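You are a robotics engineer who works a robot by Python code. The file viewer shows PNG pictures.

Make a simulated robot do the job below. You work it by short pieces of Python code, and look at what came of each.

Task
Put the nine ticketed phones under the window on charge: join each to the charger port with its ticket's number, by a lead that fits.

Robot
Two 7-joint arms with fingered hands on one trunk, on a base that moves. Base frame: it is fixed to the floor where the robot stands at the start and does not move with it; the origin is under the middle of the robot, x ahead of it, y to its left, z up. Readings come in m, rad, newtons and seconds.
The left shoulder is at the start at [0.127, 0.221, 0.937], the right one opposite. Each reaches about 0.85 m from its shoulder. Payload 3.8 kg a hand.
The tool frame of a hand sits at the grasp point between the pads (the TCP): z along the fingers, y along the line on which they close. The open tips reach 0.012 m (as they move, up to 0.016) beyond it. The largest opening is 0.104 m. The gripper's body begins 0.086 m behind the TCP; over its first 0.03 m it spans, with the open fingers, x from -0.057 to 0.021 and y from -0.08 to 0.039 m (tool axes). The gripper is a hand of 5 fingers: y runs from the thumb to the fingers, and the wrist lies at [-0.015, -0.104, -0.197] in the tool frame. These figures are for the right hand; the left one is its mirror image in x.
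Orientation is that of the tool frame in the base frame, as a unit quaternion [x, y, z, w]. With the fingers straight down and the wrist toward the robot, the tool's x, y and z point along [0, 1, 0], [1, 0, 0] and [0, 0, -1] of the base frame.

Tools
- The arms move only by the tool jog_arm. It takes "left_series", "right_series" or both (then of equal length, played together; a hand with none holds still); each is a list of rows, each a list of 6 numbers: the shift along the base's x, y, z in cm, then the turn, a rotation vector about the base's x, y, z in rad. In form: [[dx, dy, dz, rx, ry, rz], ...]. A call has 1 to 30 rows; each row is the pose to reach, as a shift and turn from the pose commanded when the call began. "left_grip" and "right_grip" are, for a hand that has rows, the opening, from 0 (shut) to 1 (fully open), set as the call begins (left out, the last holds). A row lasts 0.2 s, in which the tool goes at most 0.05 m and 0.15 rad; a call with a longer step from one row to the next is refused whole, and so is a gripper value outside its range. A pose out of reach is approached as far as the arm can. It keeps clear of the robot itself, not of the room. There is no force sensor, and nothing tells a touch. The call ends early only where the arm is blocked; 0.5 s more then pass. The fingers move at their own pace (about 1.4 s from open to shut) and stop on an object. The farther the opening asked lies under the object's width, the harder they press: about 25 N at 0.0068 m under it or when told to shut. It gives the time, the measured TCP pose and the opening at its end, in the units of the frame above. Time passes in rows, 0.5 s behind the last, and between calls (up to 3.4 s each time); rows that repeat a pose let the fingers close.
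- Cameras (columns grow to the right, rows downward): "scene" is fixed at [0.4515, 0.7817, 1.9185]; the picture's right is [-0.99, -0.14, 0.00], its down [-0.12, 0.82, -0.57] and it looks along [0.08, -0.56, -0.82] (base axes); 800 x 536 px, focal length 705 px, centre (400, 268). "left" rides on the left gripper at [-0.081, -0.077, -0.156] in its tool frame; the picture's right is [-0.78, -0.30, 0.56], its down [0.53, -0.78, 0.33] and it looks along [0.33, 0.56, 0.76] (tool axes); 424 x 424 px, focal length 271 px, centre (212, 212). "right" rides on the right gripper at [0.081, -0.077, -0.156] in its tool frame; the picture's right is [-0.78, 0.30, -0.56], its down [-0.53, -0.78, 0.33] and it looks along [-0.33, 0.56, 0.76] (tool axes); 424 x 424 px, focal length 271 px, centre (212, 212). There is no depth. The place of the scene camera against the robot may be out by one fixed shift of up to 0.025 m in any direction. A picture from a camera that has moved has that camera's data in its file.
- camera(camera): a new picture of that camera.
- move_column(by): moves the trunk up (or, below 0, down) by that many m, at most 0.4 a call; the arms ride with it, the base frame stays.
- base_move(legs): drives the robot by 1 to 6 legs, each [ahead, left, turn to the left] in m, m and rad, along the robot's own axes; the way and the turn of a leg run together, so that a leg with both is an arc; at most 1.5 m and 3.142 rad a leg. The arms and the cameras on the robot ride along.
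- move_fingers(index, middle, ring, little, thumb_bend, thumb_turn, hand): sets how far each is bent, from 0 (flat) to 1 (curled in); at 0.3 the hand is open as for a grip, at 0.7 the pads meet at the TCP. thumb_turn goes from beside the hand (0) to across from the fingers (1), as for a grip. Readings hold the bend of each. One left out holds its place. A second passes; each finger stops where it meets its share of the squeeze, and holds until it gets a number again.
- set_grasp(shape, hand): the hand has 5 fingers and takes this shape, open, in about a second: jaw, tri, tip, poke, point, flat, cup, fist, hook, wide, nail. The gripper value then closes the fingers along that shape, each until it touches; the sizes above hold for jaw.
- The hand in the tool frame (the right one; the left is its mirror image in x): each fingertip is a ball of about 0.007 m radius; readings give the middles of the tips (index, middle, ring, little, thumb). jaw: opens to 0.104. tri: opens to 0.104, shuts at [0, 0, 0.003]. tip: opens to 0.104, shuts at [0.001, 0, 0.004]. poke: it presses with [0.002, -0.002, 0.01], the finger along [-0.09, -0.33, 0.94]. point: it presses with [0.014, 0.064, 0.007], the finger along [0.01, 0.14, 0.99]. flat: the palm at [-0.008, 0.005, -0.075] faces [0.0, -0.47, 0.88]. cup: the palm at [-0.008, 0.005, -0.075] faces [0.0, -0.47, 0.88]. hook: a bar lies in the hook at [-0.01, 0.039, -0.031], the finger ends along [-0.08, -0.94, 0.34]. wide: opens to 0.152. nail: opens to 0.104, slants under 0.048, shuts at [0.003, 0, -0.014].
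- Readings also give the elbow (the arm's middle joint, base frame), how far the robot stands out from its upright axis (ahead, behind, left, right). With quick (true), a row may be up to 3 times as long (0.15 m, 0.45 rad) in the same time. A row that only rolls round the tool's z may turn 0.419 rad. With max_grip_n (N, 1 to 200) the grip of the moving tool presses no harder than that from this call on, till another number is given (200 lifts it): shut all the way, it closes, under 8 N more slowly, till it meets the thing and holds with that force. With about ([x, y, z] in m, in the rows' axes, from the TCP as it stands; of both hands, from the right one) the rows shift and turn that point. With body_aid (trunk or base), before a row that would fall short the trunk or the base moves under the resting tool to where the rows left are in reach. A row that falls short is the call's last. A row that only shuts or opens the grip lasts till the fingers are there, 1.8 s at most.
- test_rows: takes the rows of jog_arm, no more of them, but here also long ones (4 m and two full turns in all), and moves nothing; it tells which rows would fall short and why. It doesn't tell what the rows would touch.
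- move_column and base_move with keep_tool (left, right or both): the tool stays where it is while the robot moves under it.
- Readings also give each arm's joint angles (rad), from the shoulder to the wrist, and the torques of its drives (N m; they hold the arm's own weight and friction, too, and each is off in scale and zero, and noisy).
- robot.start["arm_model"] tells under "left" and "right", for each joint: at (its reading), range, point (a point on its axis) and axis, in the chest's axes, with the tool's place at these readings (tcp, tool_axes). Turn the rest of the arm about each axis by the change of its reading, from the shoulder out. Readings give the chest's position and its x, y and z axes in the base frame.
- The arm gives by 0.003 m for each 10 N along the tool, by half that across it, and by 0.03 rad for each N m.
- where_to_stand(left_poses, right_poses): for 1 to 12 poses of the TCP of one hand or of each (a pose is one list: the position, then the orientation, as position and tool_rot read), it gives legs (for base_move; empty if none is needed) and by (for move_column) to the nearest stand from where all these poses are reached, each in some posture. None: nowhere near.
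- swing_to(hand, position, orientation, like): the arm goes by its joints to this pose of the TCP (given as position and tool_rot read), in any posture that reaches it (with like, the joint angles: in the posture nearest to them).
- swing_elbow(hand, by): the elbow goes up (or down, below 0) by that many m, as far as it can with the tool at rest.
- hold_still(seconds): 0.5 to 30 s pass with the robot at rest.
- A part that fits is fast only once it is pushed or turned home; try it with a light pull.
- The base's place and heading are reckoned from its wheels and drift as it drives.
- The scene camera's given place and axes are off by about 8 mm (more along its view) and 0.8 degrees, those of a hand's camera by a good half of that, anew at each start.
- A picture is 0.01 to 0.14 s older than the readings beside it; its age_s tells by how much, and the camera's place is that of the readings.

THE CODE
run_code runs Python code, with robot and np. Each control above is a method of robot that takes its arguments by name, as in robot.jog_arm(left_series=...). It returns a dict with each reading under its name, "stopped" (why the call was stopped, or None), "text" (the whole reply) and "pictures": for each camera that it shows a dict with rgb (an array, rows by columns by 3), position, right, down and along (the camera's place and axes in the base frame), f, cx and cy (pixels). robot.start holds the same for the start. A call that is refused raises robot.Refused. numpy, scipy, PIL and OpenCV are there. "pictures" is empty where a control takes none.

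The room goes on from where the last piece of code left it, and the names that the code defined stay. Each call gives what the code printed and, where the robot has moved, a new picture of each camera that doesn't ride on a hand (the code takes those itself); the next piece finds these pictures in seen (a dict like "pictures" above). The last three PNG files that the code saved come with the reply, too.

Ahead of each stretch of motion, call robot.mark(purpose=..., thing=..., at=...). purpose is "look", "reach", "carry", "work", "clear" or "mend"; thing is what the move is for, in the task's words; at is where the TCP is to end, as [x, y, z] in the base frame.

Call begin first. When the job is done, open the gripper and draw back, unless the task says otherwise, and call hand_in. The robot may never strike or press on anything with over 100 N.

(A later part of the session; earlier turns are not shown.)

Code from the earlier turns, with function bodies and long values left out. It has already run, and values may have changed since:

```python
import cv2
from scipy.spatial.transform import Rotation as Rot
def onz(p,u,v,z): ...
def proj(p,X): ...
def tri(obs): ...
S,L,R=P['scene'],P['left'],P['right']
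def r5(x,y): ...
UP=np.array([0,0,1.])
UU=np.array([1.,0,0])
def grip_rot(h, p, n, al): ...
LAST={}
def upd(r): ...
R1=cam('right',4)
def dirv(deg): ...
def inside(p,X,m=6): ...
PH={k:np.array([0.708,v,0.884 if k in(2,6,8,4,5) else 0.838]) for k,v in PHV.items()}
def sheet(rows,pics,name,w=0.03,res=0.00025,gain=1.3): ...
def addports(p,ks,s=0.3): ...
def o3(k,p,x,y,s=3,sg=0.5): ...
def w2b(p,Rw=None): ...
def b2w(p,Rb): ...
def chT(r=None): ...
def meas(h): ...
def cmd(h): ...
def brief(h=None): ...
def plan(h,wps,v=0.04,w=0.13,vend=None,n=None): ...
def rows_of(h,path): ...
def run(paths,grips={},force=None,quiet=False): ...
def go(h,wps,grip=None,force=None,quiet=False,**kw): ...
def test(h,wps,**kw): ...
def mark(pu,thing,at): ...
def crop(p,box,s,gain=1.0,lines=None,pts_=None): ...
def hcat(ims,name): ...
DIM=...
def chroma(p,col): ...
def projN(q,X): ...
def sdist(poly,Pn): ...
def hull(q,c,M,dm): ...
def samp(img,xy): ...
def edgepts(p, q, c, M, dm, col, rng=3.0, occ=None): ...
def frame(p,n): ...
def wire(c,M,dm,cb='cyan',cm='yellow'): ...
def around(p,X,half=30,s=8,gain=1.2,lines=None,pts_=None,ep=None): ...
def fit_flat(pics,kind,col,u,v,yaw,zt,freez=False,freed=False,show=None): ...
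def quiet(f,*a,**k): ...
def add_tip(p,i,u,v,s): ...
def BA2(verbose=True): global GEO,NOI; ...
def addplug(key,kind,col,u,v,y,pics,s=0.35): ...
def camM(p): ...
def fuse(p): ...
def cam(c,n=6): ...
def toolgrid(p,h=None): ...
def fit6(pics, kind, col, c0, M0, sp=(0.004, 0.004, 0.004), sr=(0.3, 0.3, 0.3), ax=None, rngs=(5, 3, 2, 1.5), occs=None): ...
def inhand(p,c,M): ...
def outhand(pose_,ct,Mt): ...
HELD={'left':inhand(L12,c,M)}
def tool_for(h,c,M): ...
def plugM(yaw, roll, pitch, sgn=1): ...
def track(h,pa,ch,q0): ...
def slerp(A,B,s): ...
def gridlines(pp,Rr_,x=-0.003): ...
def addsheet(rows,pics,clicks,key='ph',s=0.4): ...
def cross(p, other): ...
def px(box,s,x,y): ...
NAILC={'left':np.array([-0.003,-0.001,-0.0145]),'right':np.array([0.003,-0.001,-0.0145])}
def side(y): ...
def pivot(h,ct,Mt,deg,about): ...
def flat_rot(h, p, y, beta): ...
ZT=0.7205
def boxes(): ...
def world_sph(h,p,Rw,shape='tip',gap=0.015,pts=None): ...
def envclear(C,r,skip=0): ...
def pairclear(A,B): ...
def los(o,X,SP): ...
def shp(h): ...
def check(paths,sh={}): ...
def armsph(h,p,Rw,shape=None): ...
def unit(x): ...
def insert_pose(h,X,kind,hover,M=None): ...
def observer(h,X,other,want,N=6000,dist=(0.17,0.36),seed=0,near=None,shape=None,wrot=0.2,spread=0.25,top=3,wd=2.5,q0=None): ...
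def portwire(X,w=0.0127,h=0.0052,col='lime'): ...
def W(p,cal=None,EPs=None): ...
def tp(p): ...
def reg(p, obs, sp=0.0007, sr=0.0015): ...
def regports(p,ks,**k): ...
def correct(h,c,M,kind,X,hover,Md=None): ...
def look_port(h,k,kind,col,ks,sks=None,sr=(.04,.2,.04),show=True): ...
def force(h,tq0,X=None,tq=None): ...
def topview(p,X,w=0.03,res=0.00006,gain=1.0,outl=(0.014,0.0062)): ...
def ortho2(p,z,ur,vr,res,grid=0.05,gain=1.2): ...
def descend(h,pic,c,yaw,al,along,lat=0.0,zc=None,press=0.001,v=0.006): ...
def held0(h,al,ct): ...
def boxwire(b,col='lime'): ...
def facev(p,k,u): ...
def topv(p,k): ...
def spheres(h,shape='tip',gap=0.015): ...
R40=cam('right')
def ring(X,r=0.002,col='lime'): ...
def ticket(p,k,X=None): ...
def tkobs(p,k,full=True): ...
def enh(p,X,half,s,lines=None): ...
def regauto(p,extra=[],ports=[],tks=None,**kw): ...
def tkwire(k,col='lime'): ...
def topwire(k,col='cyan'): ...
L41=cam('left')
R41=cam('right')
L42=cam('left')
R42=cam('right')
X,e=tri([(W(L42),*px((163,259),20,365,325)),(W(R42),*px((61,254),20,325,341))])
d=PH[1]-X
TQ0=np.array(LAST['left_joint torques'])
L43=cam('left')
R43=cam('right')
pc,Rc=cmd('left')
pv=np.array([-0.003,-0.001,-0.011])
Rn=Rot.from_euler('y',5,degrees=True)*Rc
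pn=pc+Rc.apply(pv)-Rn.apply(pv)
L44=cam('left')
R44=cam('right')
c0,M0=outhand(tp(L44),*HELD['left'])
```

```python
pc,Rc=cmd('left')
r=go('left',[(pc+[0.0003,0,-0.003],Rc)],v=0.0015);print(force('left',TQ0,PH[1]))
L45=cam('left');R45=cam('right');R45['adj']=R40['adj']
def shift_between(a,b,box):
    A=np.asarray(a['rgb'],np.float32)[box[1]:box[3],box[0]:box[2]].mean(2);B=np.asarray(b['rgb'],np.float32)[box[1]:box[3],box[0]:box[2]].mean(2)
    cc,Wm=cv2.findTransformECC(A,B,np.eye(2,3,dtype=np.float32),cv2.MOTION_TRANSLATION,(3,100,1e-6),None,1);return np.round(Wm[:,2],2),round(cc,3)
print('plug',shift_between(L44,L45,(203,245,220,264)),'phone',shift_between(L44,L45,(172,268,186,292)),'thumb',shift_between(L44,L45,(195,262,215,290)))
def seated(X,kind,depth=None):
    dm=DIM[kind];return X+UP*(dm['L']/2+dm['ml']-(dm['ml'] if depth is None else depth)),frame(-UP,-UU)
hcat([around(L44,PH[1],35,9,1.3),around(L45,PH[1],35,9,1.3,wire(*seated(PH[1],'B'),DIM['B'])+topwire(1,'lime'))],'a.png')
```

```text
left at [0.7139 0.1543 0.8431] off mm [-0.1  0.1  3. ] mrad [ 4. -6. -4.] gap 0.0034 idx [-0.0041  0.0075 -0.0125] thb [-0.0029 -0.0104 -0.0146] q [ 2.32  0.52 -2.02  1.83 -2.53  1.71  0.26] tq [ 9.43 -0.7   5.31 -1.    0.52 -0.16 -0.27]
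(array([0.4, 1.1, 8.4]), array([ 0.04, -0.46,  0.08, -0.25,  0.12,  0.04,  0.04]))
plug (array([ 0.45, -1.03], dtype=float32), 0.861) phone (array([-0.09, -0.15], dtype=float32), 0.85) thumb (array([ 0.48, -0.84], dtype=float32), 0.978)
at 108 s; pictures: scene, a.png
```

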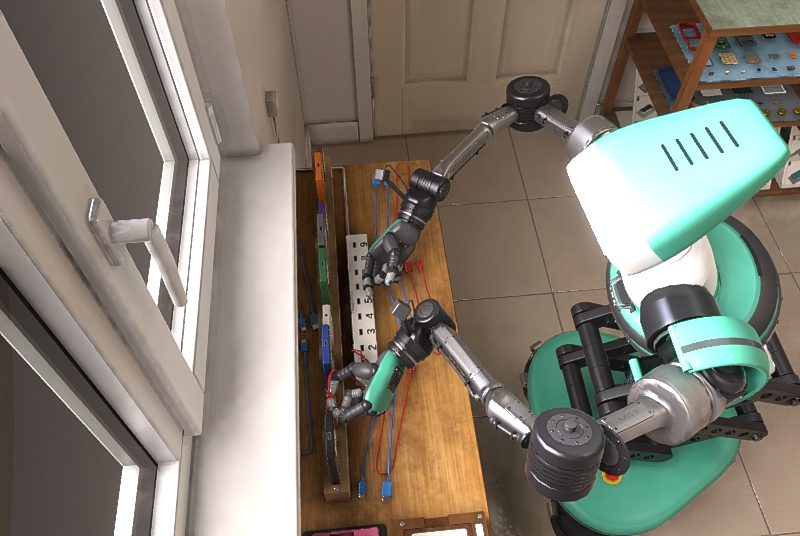

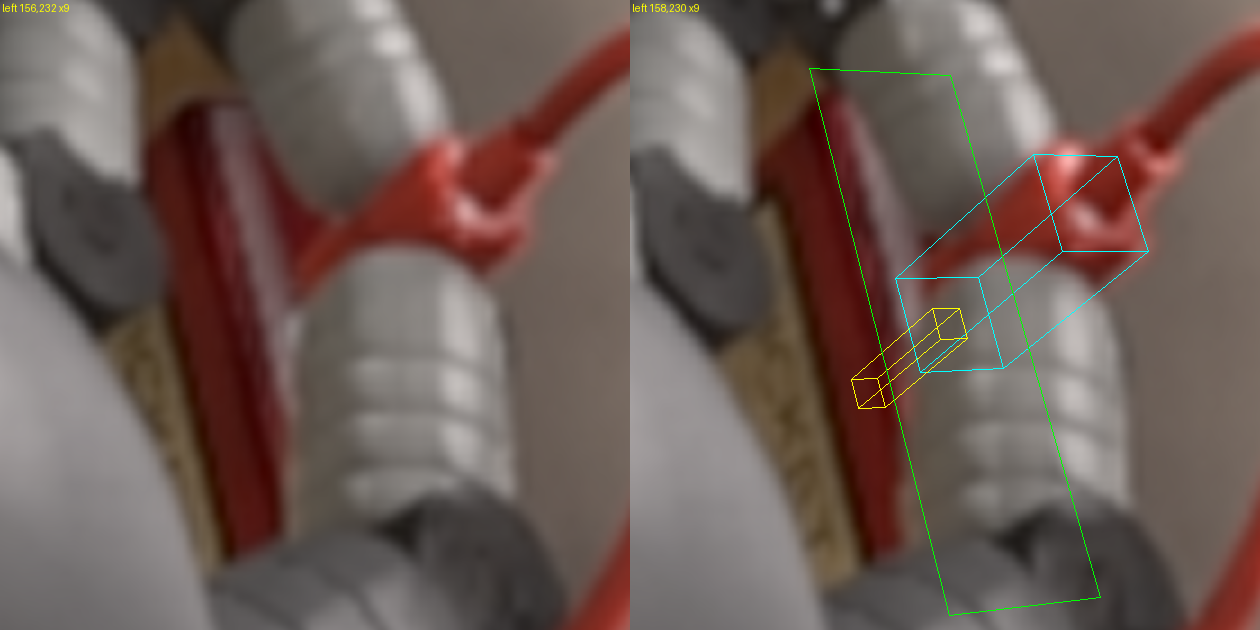

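```python
pc,Rc=cmd('left')
r=go('left',[(pc+[0,0,-0.003],Rc)],v=0.0015);print(force('left',TQ0,PH[1]))
L46=cam('left');print(tp(L45)[0],tp(L46)[0])
hcat([crop(p,(160,230,230,300),9,1.3) for p in(L45,L46)],'a.png')
```

```text
left at [0.7138 0.154  0.8428] off mm [-0.1 -0.2  5.7] mrad [  2. -10.  -2.] gap 0.0034 idx [-0.0041  0.0075 -0.0125] thb [-0.0029 -0.0104 -0.0146] q [ 2.31  0.52 -2.02  1.83 -2.54  1.71  0.26] tq [ 9.07 -0.45  4.58 -0.9   0.75 -0.17 -0.3 ]
(array([0.5, 0.6, 9.6]), array([ 0.34, -0.47, -0.14, -0.16,  0.11,  0.01,  0.04]))
[0.7146 0.1535 0.8441] [0.7144 0.1539 0.8427]
at 109 s; pictures: scene, a.png
```

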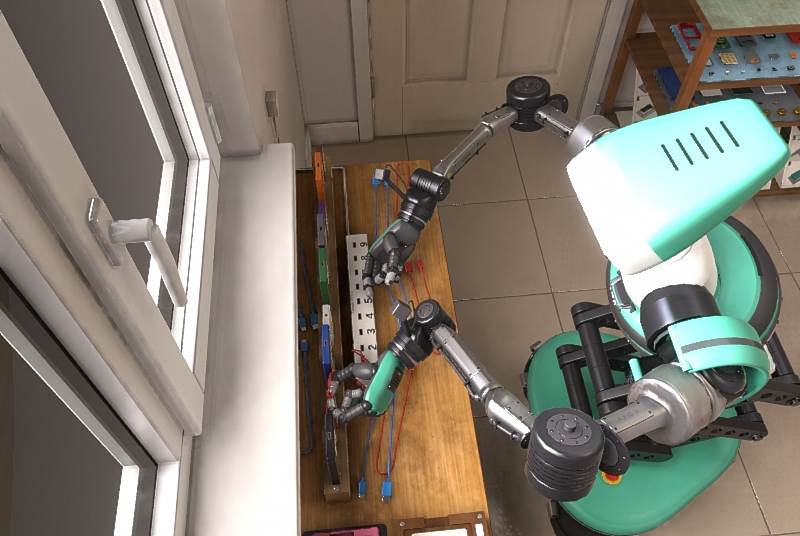

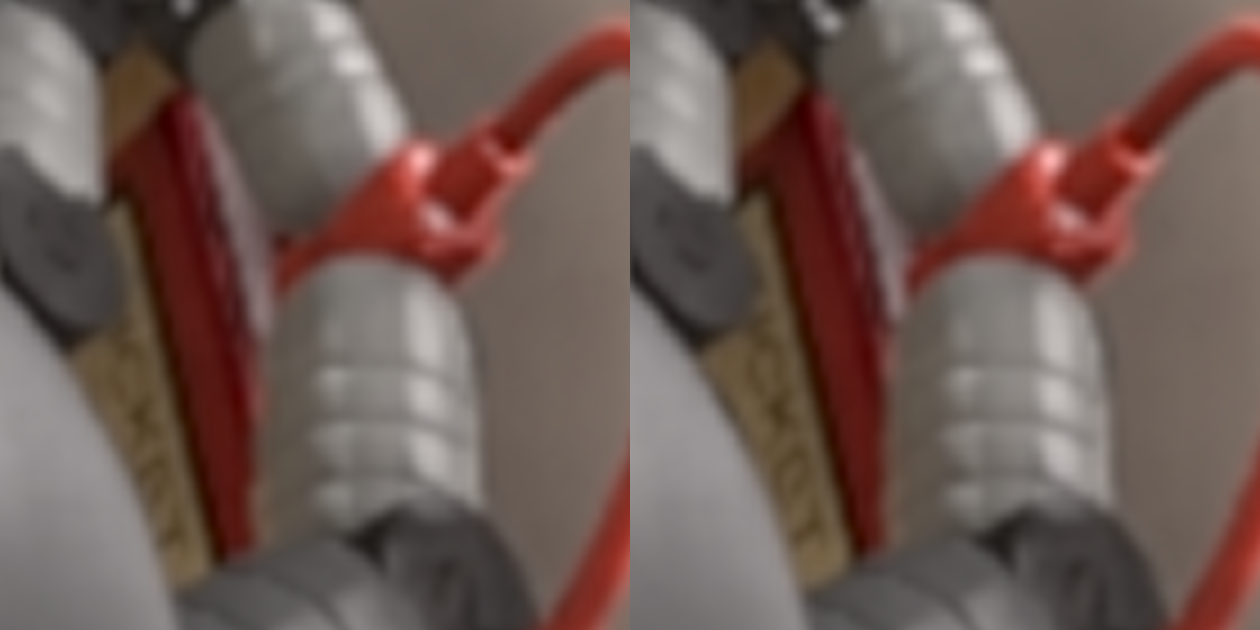

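```python
pc,Rc=cmd('left')
r=go('left',[(pc+[0,0,0.0095],Rc)],v=0.004);print(force('left',TQ0,PH[1]))
L47=cam('left');print(tp(L47)[0])
hcat([crop(p,(160,230,230,300),9,1.3) for p in(L46,L47)],'a.png')
```

```text
left at [0.7147 0.1534 0.8477] off mm [ 0.8 -0.8  1.1] mrad [ 3. -3. -2.] gap 0.0028 idx [-0.0028  0.0072 -0.0128] thb [-0.0022 -0.0101 -0.0154] q [ 2.32  0.52 -2.01  1.83 -2.53  1.71  0.24] tq [15.22  0.04  8.37 -3.02 -1.37  0.58 -0.03]
(array([-1.3,  0.2, -1. ]), array([ 0.23, -0.5 ,  0.12, -0.33,  0.18,  0.03, -0.02]))
[0.7153 0.1532 0.8471]
at 110 s; pictures: scene, a.png
```

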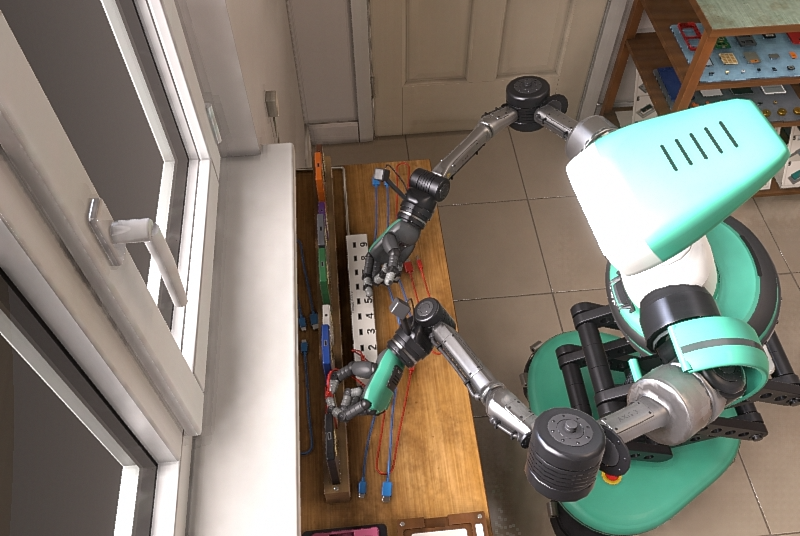

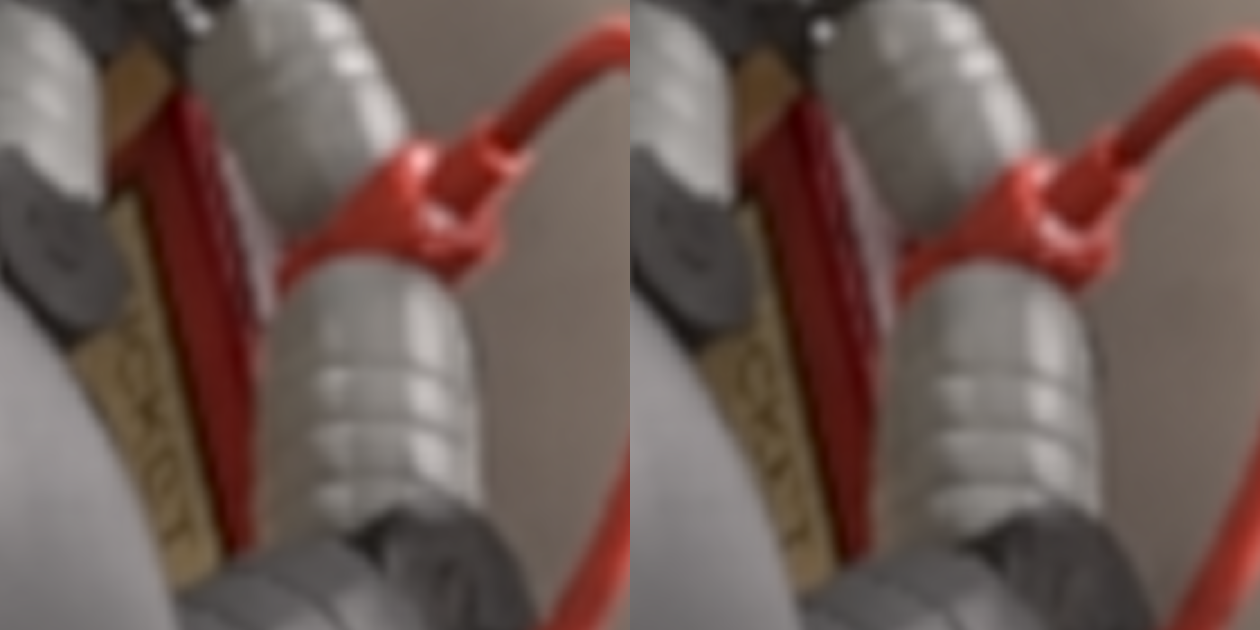

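```python
pc,Rc=cmd('left')
r=go('left',[(pc+[0,0,0.0025],Rc)],v=0.004);print(force('left',TQ0,PH[1]))
L48=cam('left');print(tp(L48)[0])
hcat([crop(p,(160,230,230,300),9,1.3) for p in(L47,L48)],'a.png')
```

```text
left at [0.7145 0.155  0.8487] off mm [ 0.5  0.8 -0.4] mrad [ 2. -4. -5.] gap 0.0028 idx [-0.0042  0.0082 -0.0129] thb [-0.0022 -0.0101 -0.0154] q [ 2.33  0.52 -2.01  1.83 -2.52  1.71  0.24] tq [15.61  0.14  8.53 -2.88 -1.27  0.49 -0.1 ]
(array([-0.9,  0.4, -1.1]), array([ 0.6 , -0.24,  0.19, -0.35,  0.27, -0.04, -0.09]))
[0.7155 0.1539 0.8492]
at 110 s; pictures: scene, a.png
```

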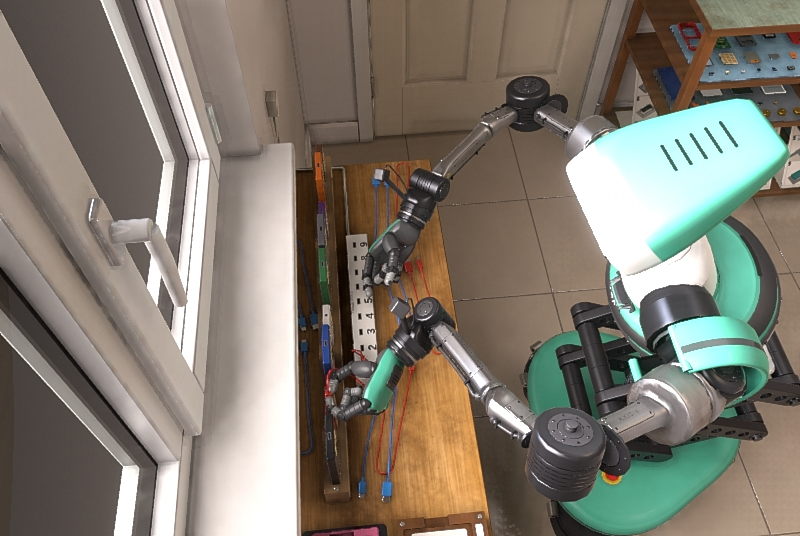

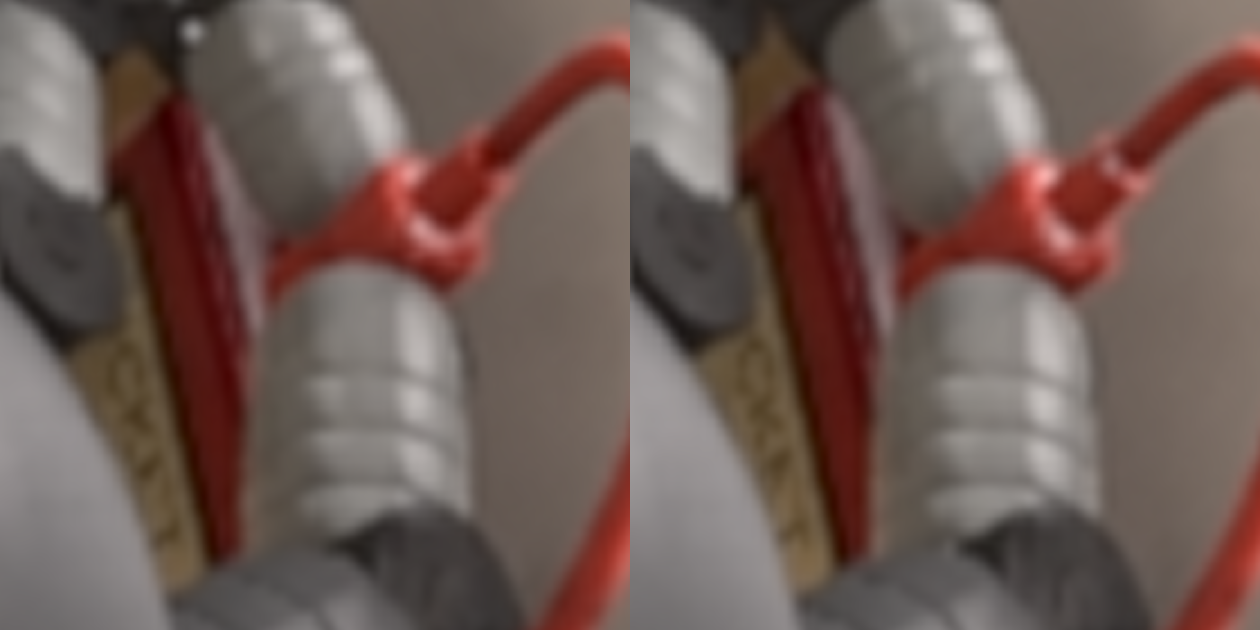

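```python
R48=cam('right');R48['adj']=R40['adj'];print('lifted',ticket(R48,1),ticket(R40,1))
pc,Rc=cmd('left');pn=pc-[0,0,0.007]
r=go('left',[(pn,Rc)],v=0.003);print(force('left',TQ0,PH[1]))
pb=pn+[0,0,0.002]+Rc.apply([0,0,-0.05])
mark('clear','first red lead, round plug',pb)
r=run({'left':[(pn+[0,0,0.002],Rc),(pn+[0,0,0.002],Rc),(pn+[0,0,0.002]+Rc.apply([0,0,-0.008]),Rc),(pn+[0,0,0.002]+Rc.apply([0,0,-0.028]),Rc),(pb,Rc)]},{'left':0.15})
L49=cam('left');R49=cam('right');R49['adj']=R40['adj'];S49=cam('scene');print(ticket(R49,1),ticket(L49,1))
hcat([around(L49,PH[1],50,6,1.3),crop(R49,(20,215,200,335),5,1.5)],'a.png')
```

```text
lifted {} {'t': np.float64(0.0007685935603074269)}
left at [0.7146 0.1545 0.8437] off mm [0.6 0.3 1.6] mrad [ 2. -4. -5.] gap 0.0029 idx [-0.0042  0.0082 -0.0129] thb [-0.0022 -0.0101 -0.0154] q [ 2.31  0.52 -2.02  1.83 -2.53  1.71  0.25] tq [13.3  -0.32  7.23 -2.26 -0.73  0.5  -0.05]
(array([0.2, 0.2, 1.9]), array([ 0.1 , -0.7 , -0.01, -0.31,  0.13,  0.06,  0.06]))
left at [0.6672 0.1562 0.8637] off mm [-0.  -0.7  2. ] mrad [ 1. -4. -3.] gap 0.0161 idx [-0.0029  0.0148 -0.0122] thb [-0.0025 -0.0164 -0.0146] q [ 2.42  0.56 -2.05  2.02 -2.46  1.79  0.32] tq [13.98 -0.83  7.91 -2.97 -1.04  0.69 -0.09]
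{'t': np.float64(0.0018231251516514294), 'b': np.float64(0.0010859570164458137)} {'t': np.float64(-0.00028682997317095935), 'b': np.float64(-0.000952884331874378)}
at 113 s; pictures: scene, a.png
```

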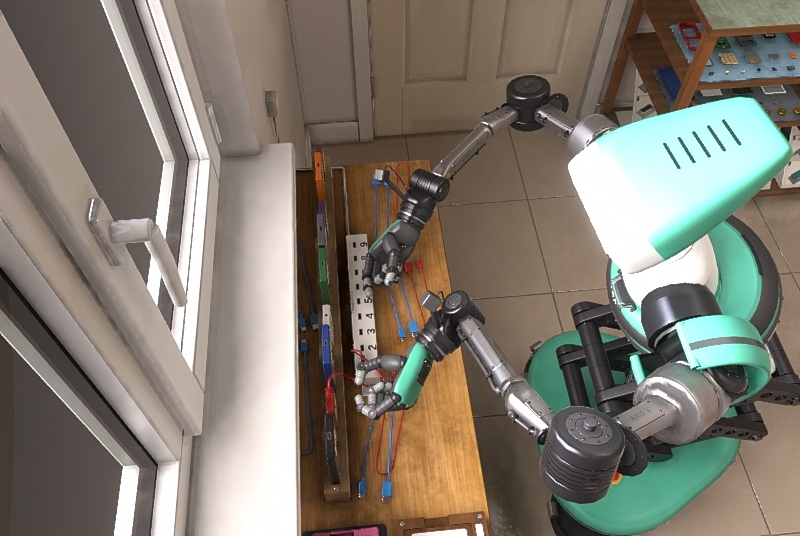

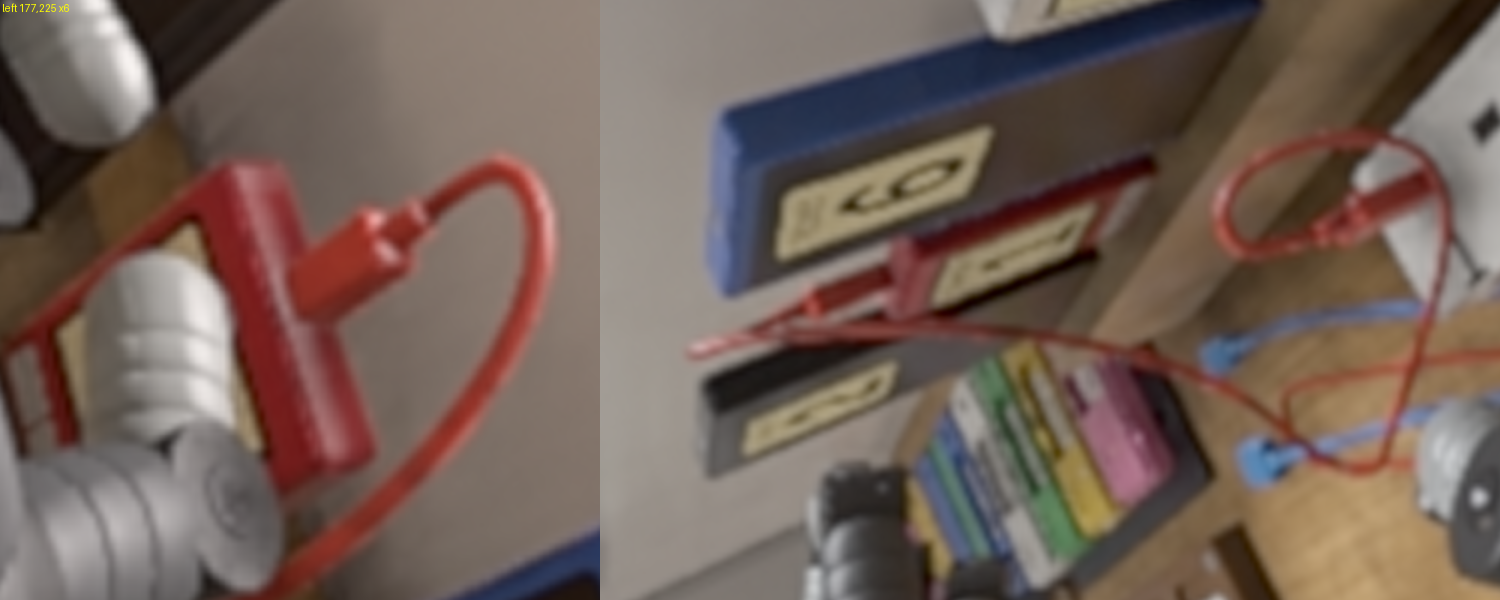

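```python
hcat([crop(S49,(310,330,440,510),5,1.2),crop(L49,(0,0,424,424),2,1.2)],'a.png')
for nm,o in {'sill/wall corner':[(W(S),261,143),(W(R1),490/2,232/2),(W(R),312/2,30/2)],'sill front top':[(W(S),292,142.5),(W(R1),495/2,303/2)],'sill front bottom':[(W(R),*r5(778,180)[1:]),(W(R1),476/2,320/2)],'reveal':[(W(S),260,153),(W(R1),506/2,175/2)]}.items(): print(nm,*tri(o))
crop(R1,(190,60,290,280),4,1.5).save('b.png')
```

```text
sill/wall corner [ 0.797  -0.2854  0.993 ] [array([2.1, 4.9]), array([3.4, 1. ]), array([ 2.2, -3.1])]
sill front top [ 0.746  -0.3092  0.9797] [array([-0.2, -0.5]), array([-0.7,  0.1])]
sill front bottom [ 0.742  -0.3096  0.9571] [array([ 0.7, -0.8]), array([-0.8,  0.6])]
reveal [ 0.7999 -0.2532  1.0246] [array([-1.7, -4.7]), array([-6.1,  1. ])]
at 113 s; pictures: a.png, b.png
```

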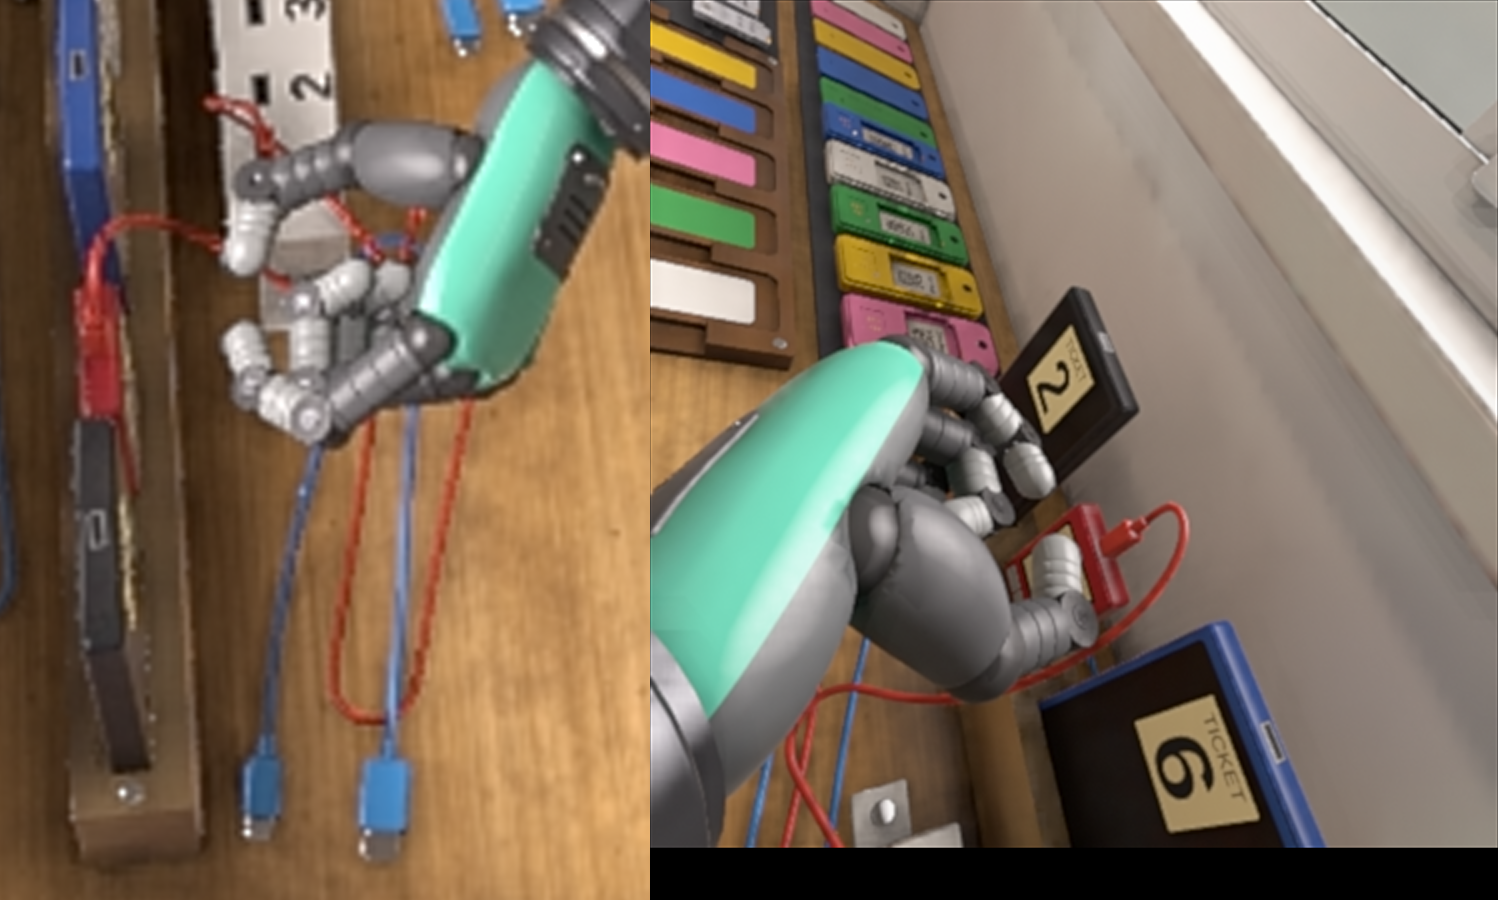

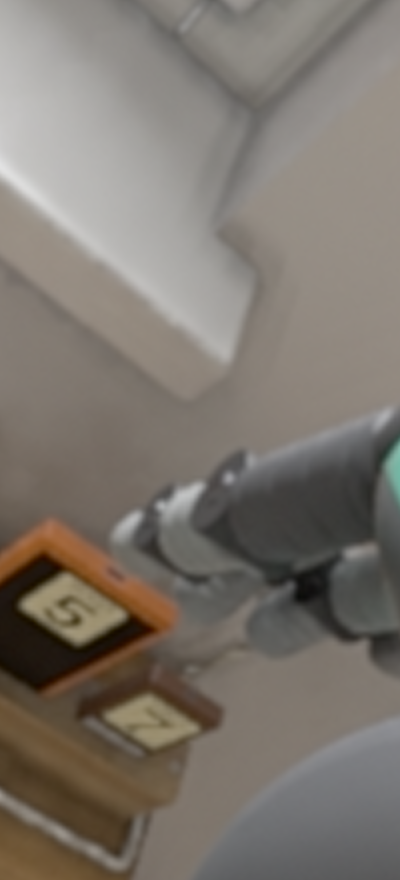

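```python
print('wall',onz(W(S),260,153,0.98),onz(W(R1),243.7,116.7,0.98),onz(W(R1),254,129,0.98),onz(W(S),261,142.5,0.98))
def prepick(h,c,yaw,al,along,dz=0.016,lat=0.0):
    G=grip_rot(h,dirv(yaw),UP,al);pin=np.array([c[0],c[1],ZT+0.008+dz])+dirv(yaw)*along+lat*UU;return pin-G.apply(NAILC[h]),G
cA,yA,_=fit_flat([S49],'A','blue',0.6237,0.2747,5,ZT)
t,G=prepick('left',[0.6237,0.2747],5,3,0.009);p0,R0=cmd('left')
pa=plan('left',[((0.61,0.19,0.86),slerp(R0,G,0.2)),((0.61,0.265,0.80),slerp(R0,G,0.85)),(t,G)],vend=0.012);check({'left':pa},{'left':('nail',0.025)})
mark('reach','left blue lead, charger plug',t-[0,0,0.016])
r=run({'left':pa},{'left':0.24})
Lp=cam('left')
cA,yA,i1=fit_flat([Lp],'A','blue',0.6237,0.2747,5,ZT)
crop(Lp,(150,150,300,310),5,1.4,wire(cA,frame(dirv(yA),UP),DIM['A']),toolgrid(Lp)).save('a.png')
```

```text
wall [ 0.8048 -0.2861  0.98  ] [ 0.8086 -0.2831  0.98  ] [ 0.8017 -0.3082  0.98  ] [ 0.8034 -0.3133  0.98  ]
A blue c [0.6229 0.2742 0.7243] yaw 10.0 zt 0.7205 dims [0.023  0.015  0.0075] n [36] med 0.22
left n 18 err 0.0000 margin 0.13 |j6| 1.06 body ((0.0105, 7, 'other'), 17) fingers ((0.0055, 2, 'rack'), 17) q [ 1.96  1.24 -1.58  1.93 -2.04  1.06 -2.43]
between (0.1528, 0)
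left at [0.6257 0.2895 0.731 ] off mm [-0.1  2.2  0.8] mrad [ 1. -1.  0.] gap 0.0235 idx [-0.0027  0.0194 -0.0122] thb [-0.0027 -0.0191 -0.015 ] q [ 2.45  1.2  -2.13  1.94 -1.96  0.92 -2.35] tq [11.73 -3.58  9.24 -1.71 -0.47 -0.37 -0.01]
A blue c [0.624  0.2763 0.7243] yaw 6.6 zt 0.7205 dims [0.023  0.015  0.0075] n [85] med 0.32
at 117 s; pictures: scene, a.png
```

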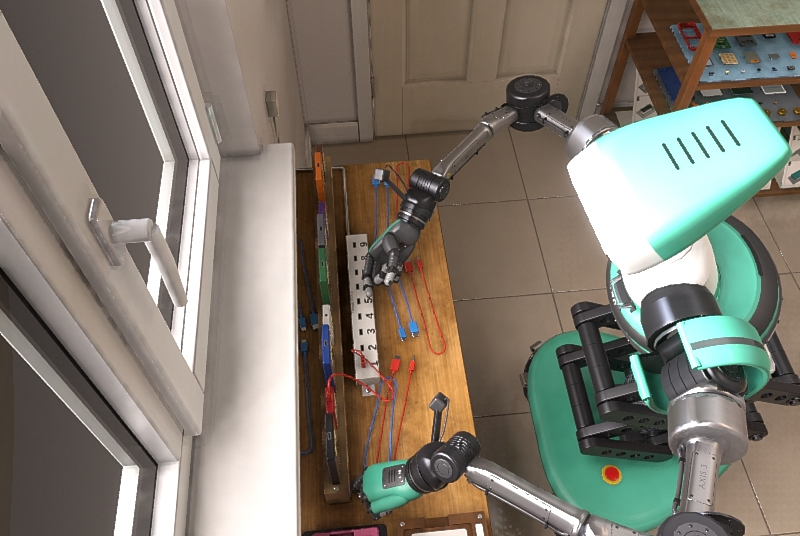

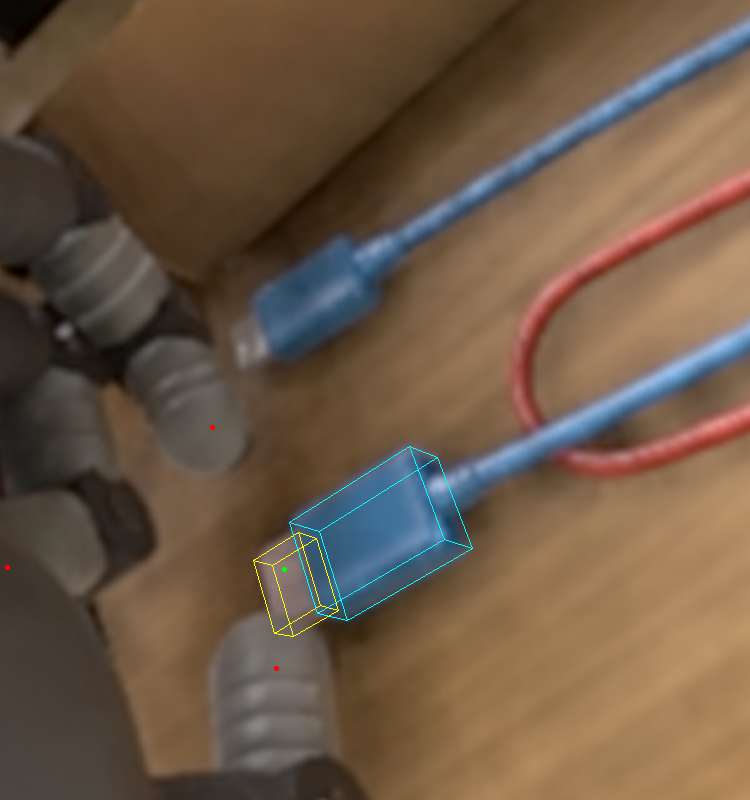

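```python
t,G,tq=descend('left',Lp,cA,5.5,3,0.009,press=0.0015)
Lq=cam('left');c2,y2,_=fit_flat([Lq],'A','blue',cA[0],cA[1],yA,tp(Lq)[0][2]+0.0072);print(inhand(Lq,c2,frame(dirv(y2),UP))[0])
crop(Lq,(160,210,260,310),7,1.4,wire(c2,frame(dirv(y2),UP),DIM['A']),toolgrid(Lq)).save('a.png')
```

```text
left at [0.6278 0.2871 0.714 ] off mm [1.3 0.2 1.3] mrad [-1. -5.  1.] gap 0.024 idx [-0.0025  0.0189 -0.0142] thb [-0.0027 -0.0191 -0.015 ] q [ 2.41  1.19 -2.13  1.92 -2.    0.88 -2.33] tq [10.07 -3.34  7.57 -0.49 -0.35 -0.43  0.03]
force [-0.   1.4  3.8]
A blue c [0.623  0.2738 0.7248] yaw 8.3 zt 0.7211 dims [0.023  0.015  0.0075] n [87] med 0.28
[-0.0122 -0.0033 -0.0116]
at 118 s; pictures: scene, a.png
```

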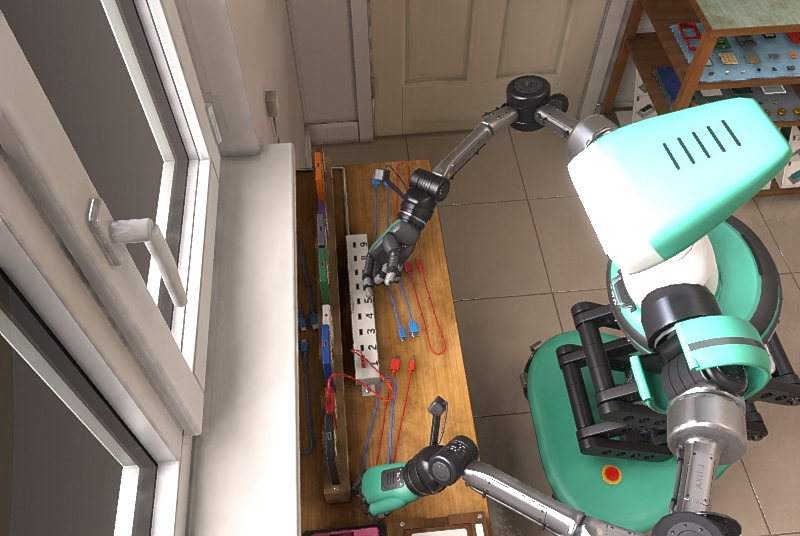

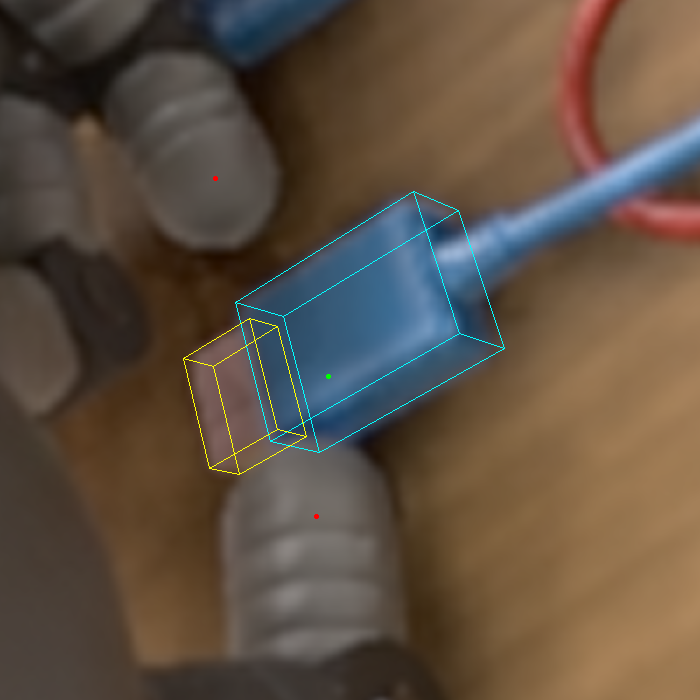

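```python
t=t+[-0.0015,-0.001,0]
r=run({'left':[(t,G)]*5},{'left':0.0},force=5)
mark('carry','left blue lead, charger plug to the right hand',[0.53,0.1,0.88])
r=go('left',[(t+[0,0,0.03],G)],v=0.008)
Lp=cam('left')
c,M,E,x=fit6([Lp],'A','blue',*outhand(tp(Lp),*held0('left',3,(-0.011,-0.0005,-0.0112))),sp=(.004,.0007,.003),sr=(.08,.2,.06));print(x,*inhand(Lp,c,M))
around(Lp,c,40,8,1.4,wire(c,M,DIM['A']),toolgrid(Lp),E[0]).save('a.png')
```

```text
left at [0.6248 0.2842 0.7132] off mm [-0.2 -1.7  0.5] mrad [-0. -2. -1.] gap 0.0127 idx [-0.0025  0.0131 -0.0144] thb [-0.0027 -0.0153 -0.0148] q [ 2.41  1.19 -2.13  1.93 -2.    0.89 -2.33] tq [10.97 -3.36  7.99 -1.28 -0.58 -0.12 -0.03]
left at [0.6251 0.2857 0.7433] off mm [ 0.1 -0.2  0.6] mrad [-0. -2.  1.] gap 0.012 idx [-0.0033  0.0131 -0.0128] thb [-0.0027 -0.0153 -0.0148] q [ 2.45  1.2  -2.09  1.94 -1.93  0.95 -2.38] tq [12.14 -3.67  9.18 -2.03 -0.55 -0.41  0.01]
[-0.0011  0.0012  0.0014  0.0047  0.0379 -0.0757] [-0.0121 -0.0017 -0.0126] [[ 0.9931  0.0757  0.09  ]
 [ 0.0755 -0.9971  0.0062]
 [ 0.0902  0.0007 -0.9959]]
at 121 s; pictures: scene, a.png
```

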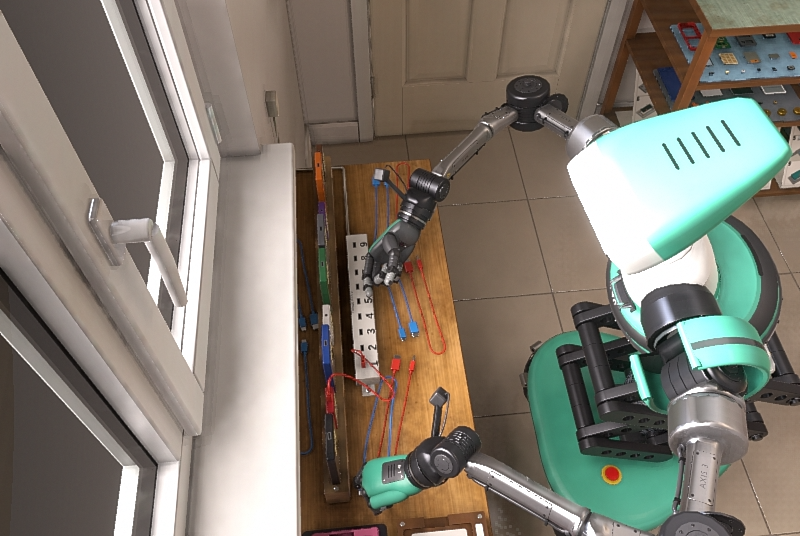

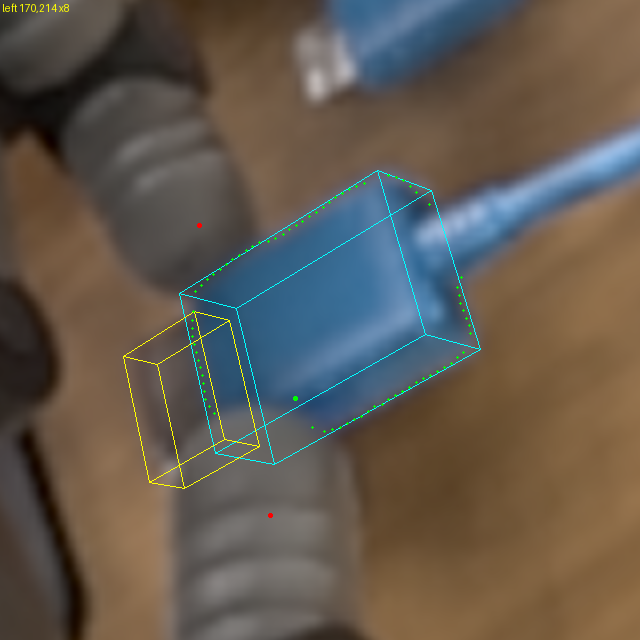

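```python
DIM['A'].update(L=0.0225)
HELD['left']=inhand(Lp,c,M);HELD['left']=(HELD['left'][0],held0('left',4,(0,0,0))[1])
cH=np.array([0.53,0.09,0.875]);MH=plugM(0,20,20)
pG,RG=tool_for('left',cH,MH);p0,R0=cmd('left')
RR=grip_rot('right',MH[:,0],-MH[:,2],30);pR=cH-RR.apply([0,0,0.085])
pa=plan('left',[((0.58,0.23,0.82),slerp(R0,RG,0.3)),(pG,RG)],v=0.03,w=0.1);pb=plan('right',[(pR,RR)],n=len(pa));check({'left':pa,'right':pb})
r=run({'left':pa,'right':pb},{'left':0.0},force=9)
Lp=cam('left');Rp=cam('right');Sp=cam('scene')
c0,M0=outhand(tp(Lp),*HELD['left'])
c,M,E,x=fit6([Lp,Rp],'A','blue',c0,M0,sp=(.003,.001,.003),sr=(.08,.4,.08));print(x,*inhand(Lp,c,M))
hcat([around(p,c,90,4,1.3,wire(c,M,DIM['A'])) for p in[Lp,Rp]],'a.png')
```

```text
left n 14 err 0.0000 margin 0.28 |j6| 0.62 body ((0.032, 7, 'other'), 0) fingers ((0.0245, 2, 'rack'), 0) q [ 1.84  1.36 -1.36  2.23 -1.35  0.62 -1.76]
right n 14 err 0.0000 margin 0.25 |j6| 0.53 body ((0.0388, 13, 'charger'), 0) fingers ((0.0308, 2, 'charger'), 0) q [ 1.55  1.09 -1.09  2.26 -1.9   0.55 -1.15]
between (0.075, 13)
left at [0.5257 0.0835 0.86  ] off mm [-0.4  0.1  0.8] mrad [1. 2. 1.] gap 0.011 idx [-0.0027  0.0123 -0.0131] thb [-0.0015 -0.0153 -0.0141] q [ 2.36  1.35 -1.9   2.23 -1.24  0.53 -1.81] tq [ 9.09 -1.88  8.16 -0.82 -0.03 -1.04 -0.03]
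right at [0.5347 0.0063 0.89  ] off mm [-0.3  0.   1.1] mrad [-2. -2. -3.] gap 0.0434 idx [0.     0.029  0.0042] thb [ 0.0001 -0.0298  0.0036] q [ 1.55  1.08 -1.09  2.26 -1.91  0.55 -1.14] tq [ 9.99  0.57  7.76  2.27 -0.1  -0.85  0.  ]
[ 0.0013 -0.0003 -0.0017  0.0155 -0.095  -0.0876] [-0.0109 -0.0014 -0.0109] [[ 0.9958  0.0878 -0.0258]
 [ 0.0881 -0.996   0.0113]
 [-0.0247 -0.0136 -0.9996]]
at 124 s; pictures: scene, a.png
```

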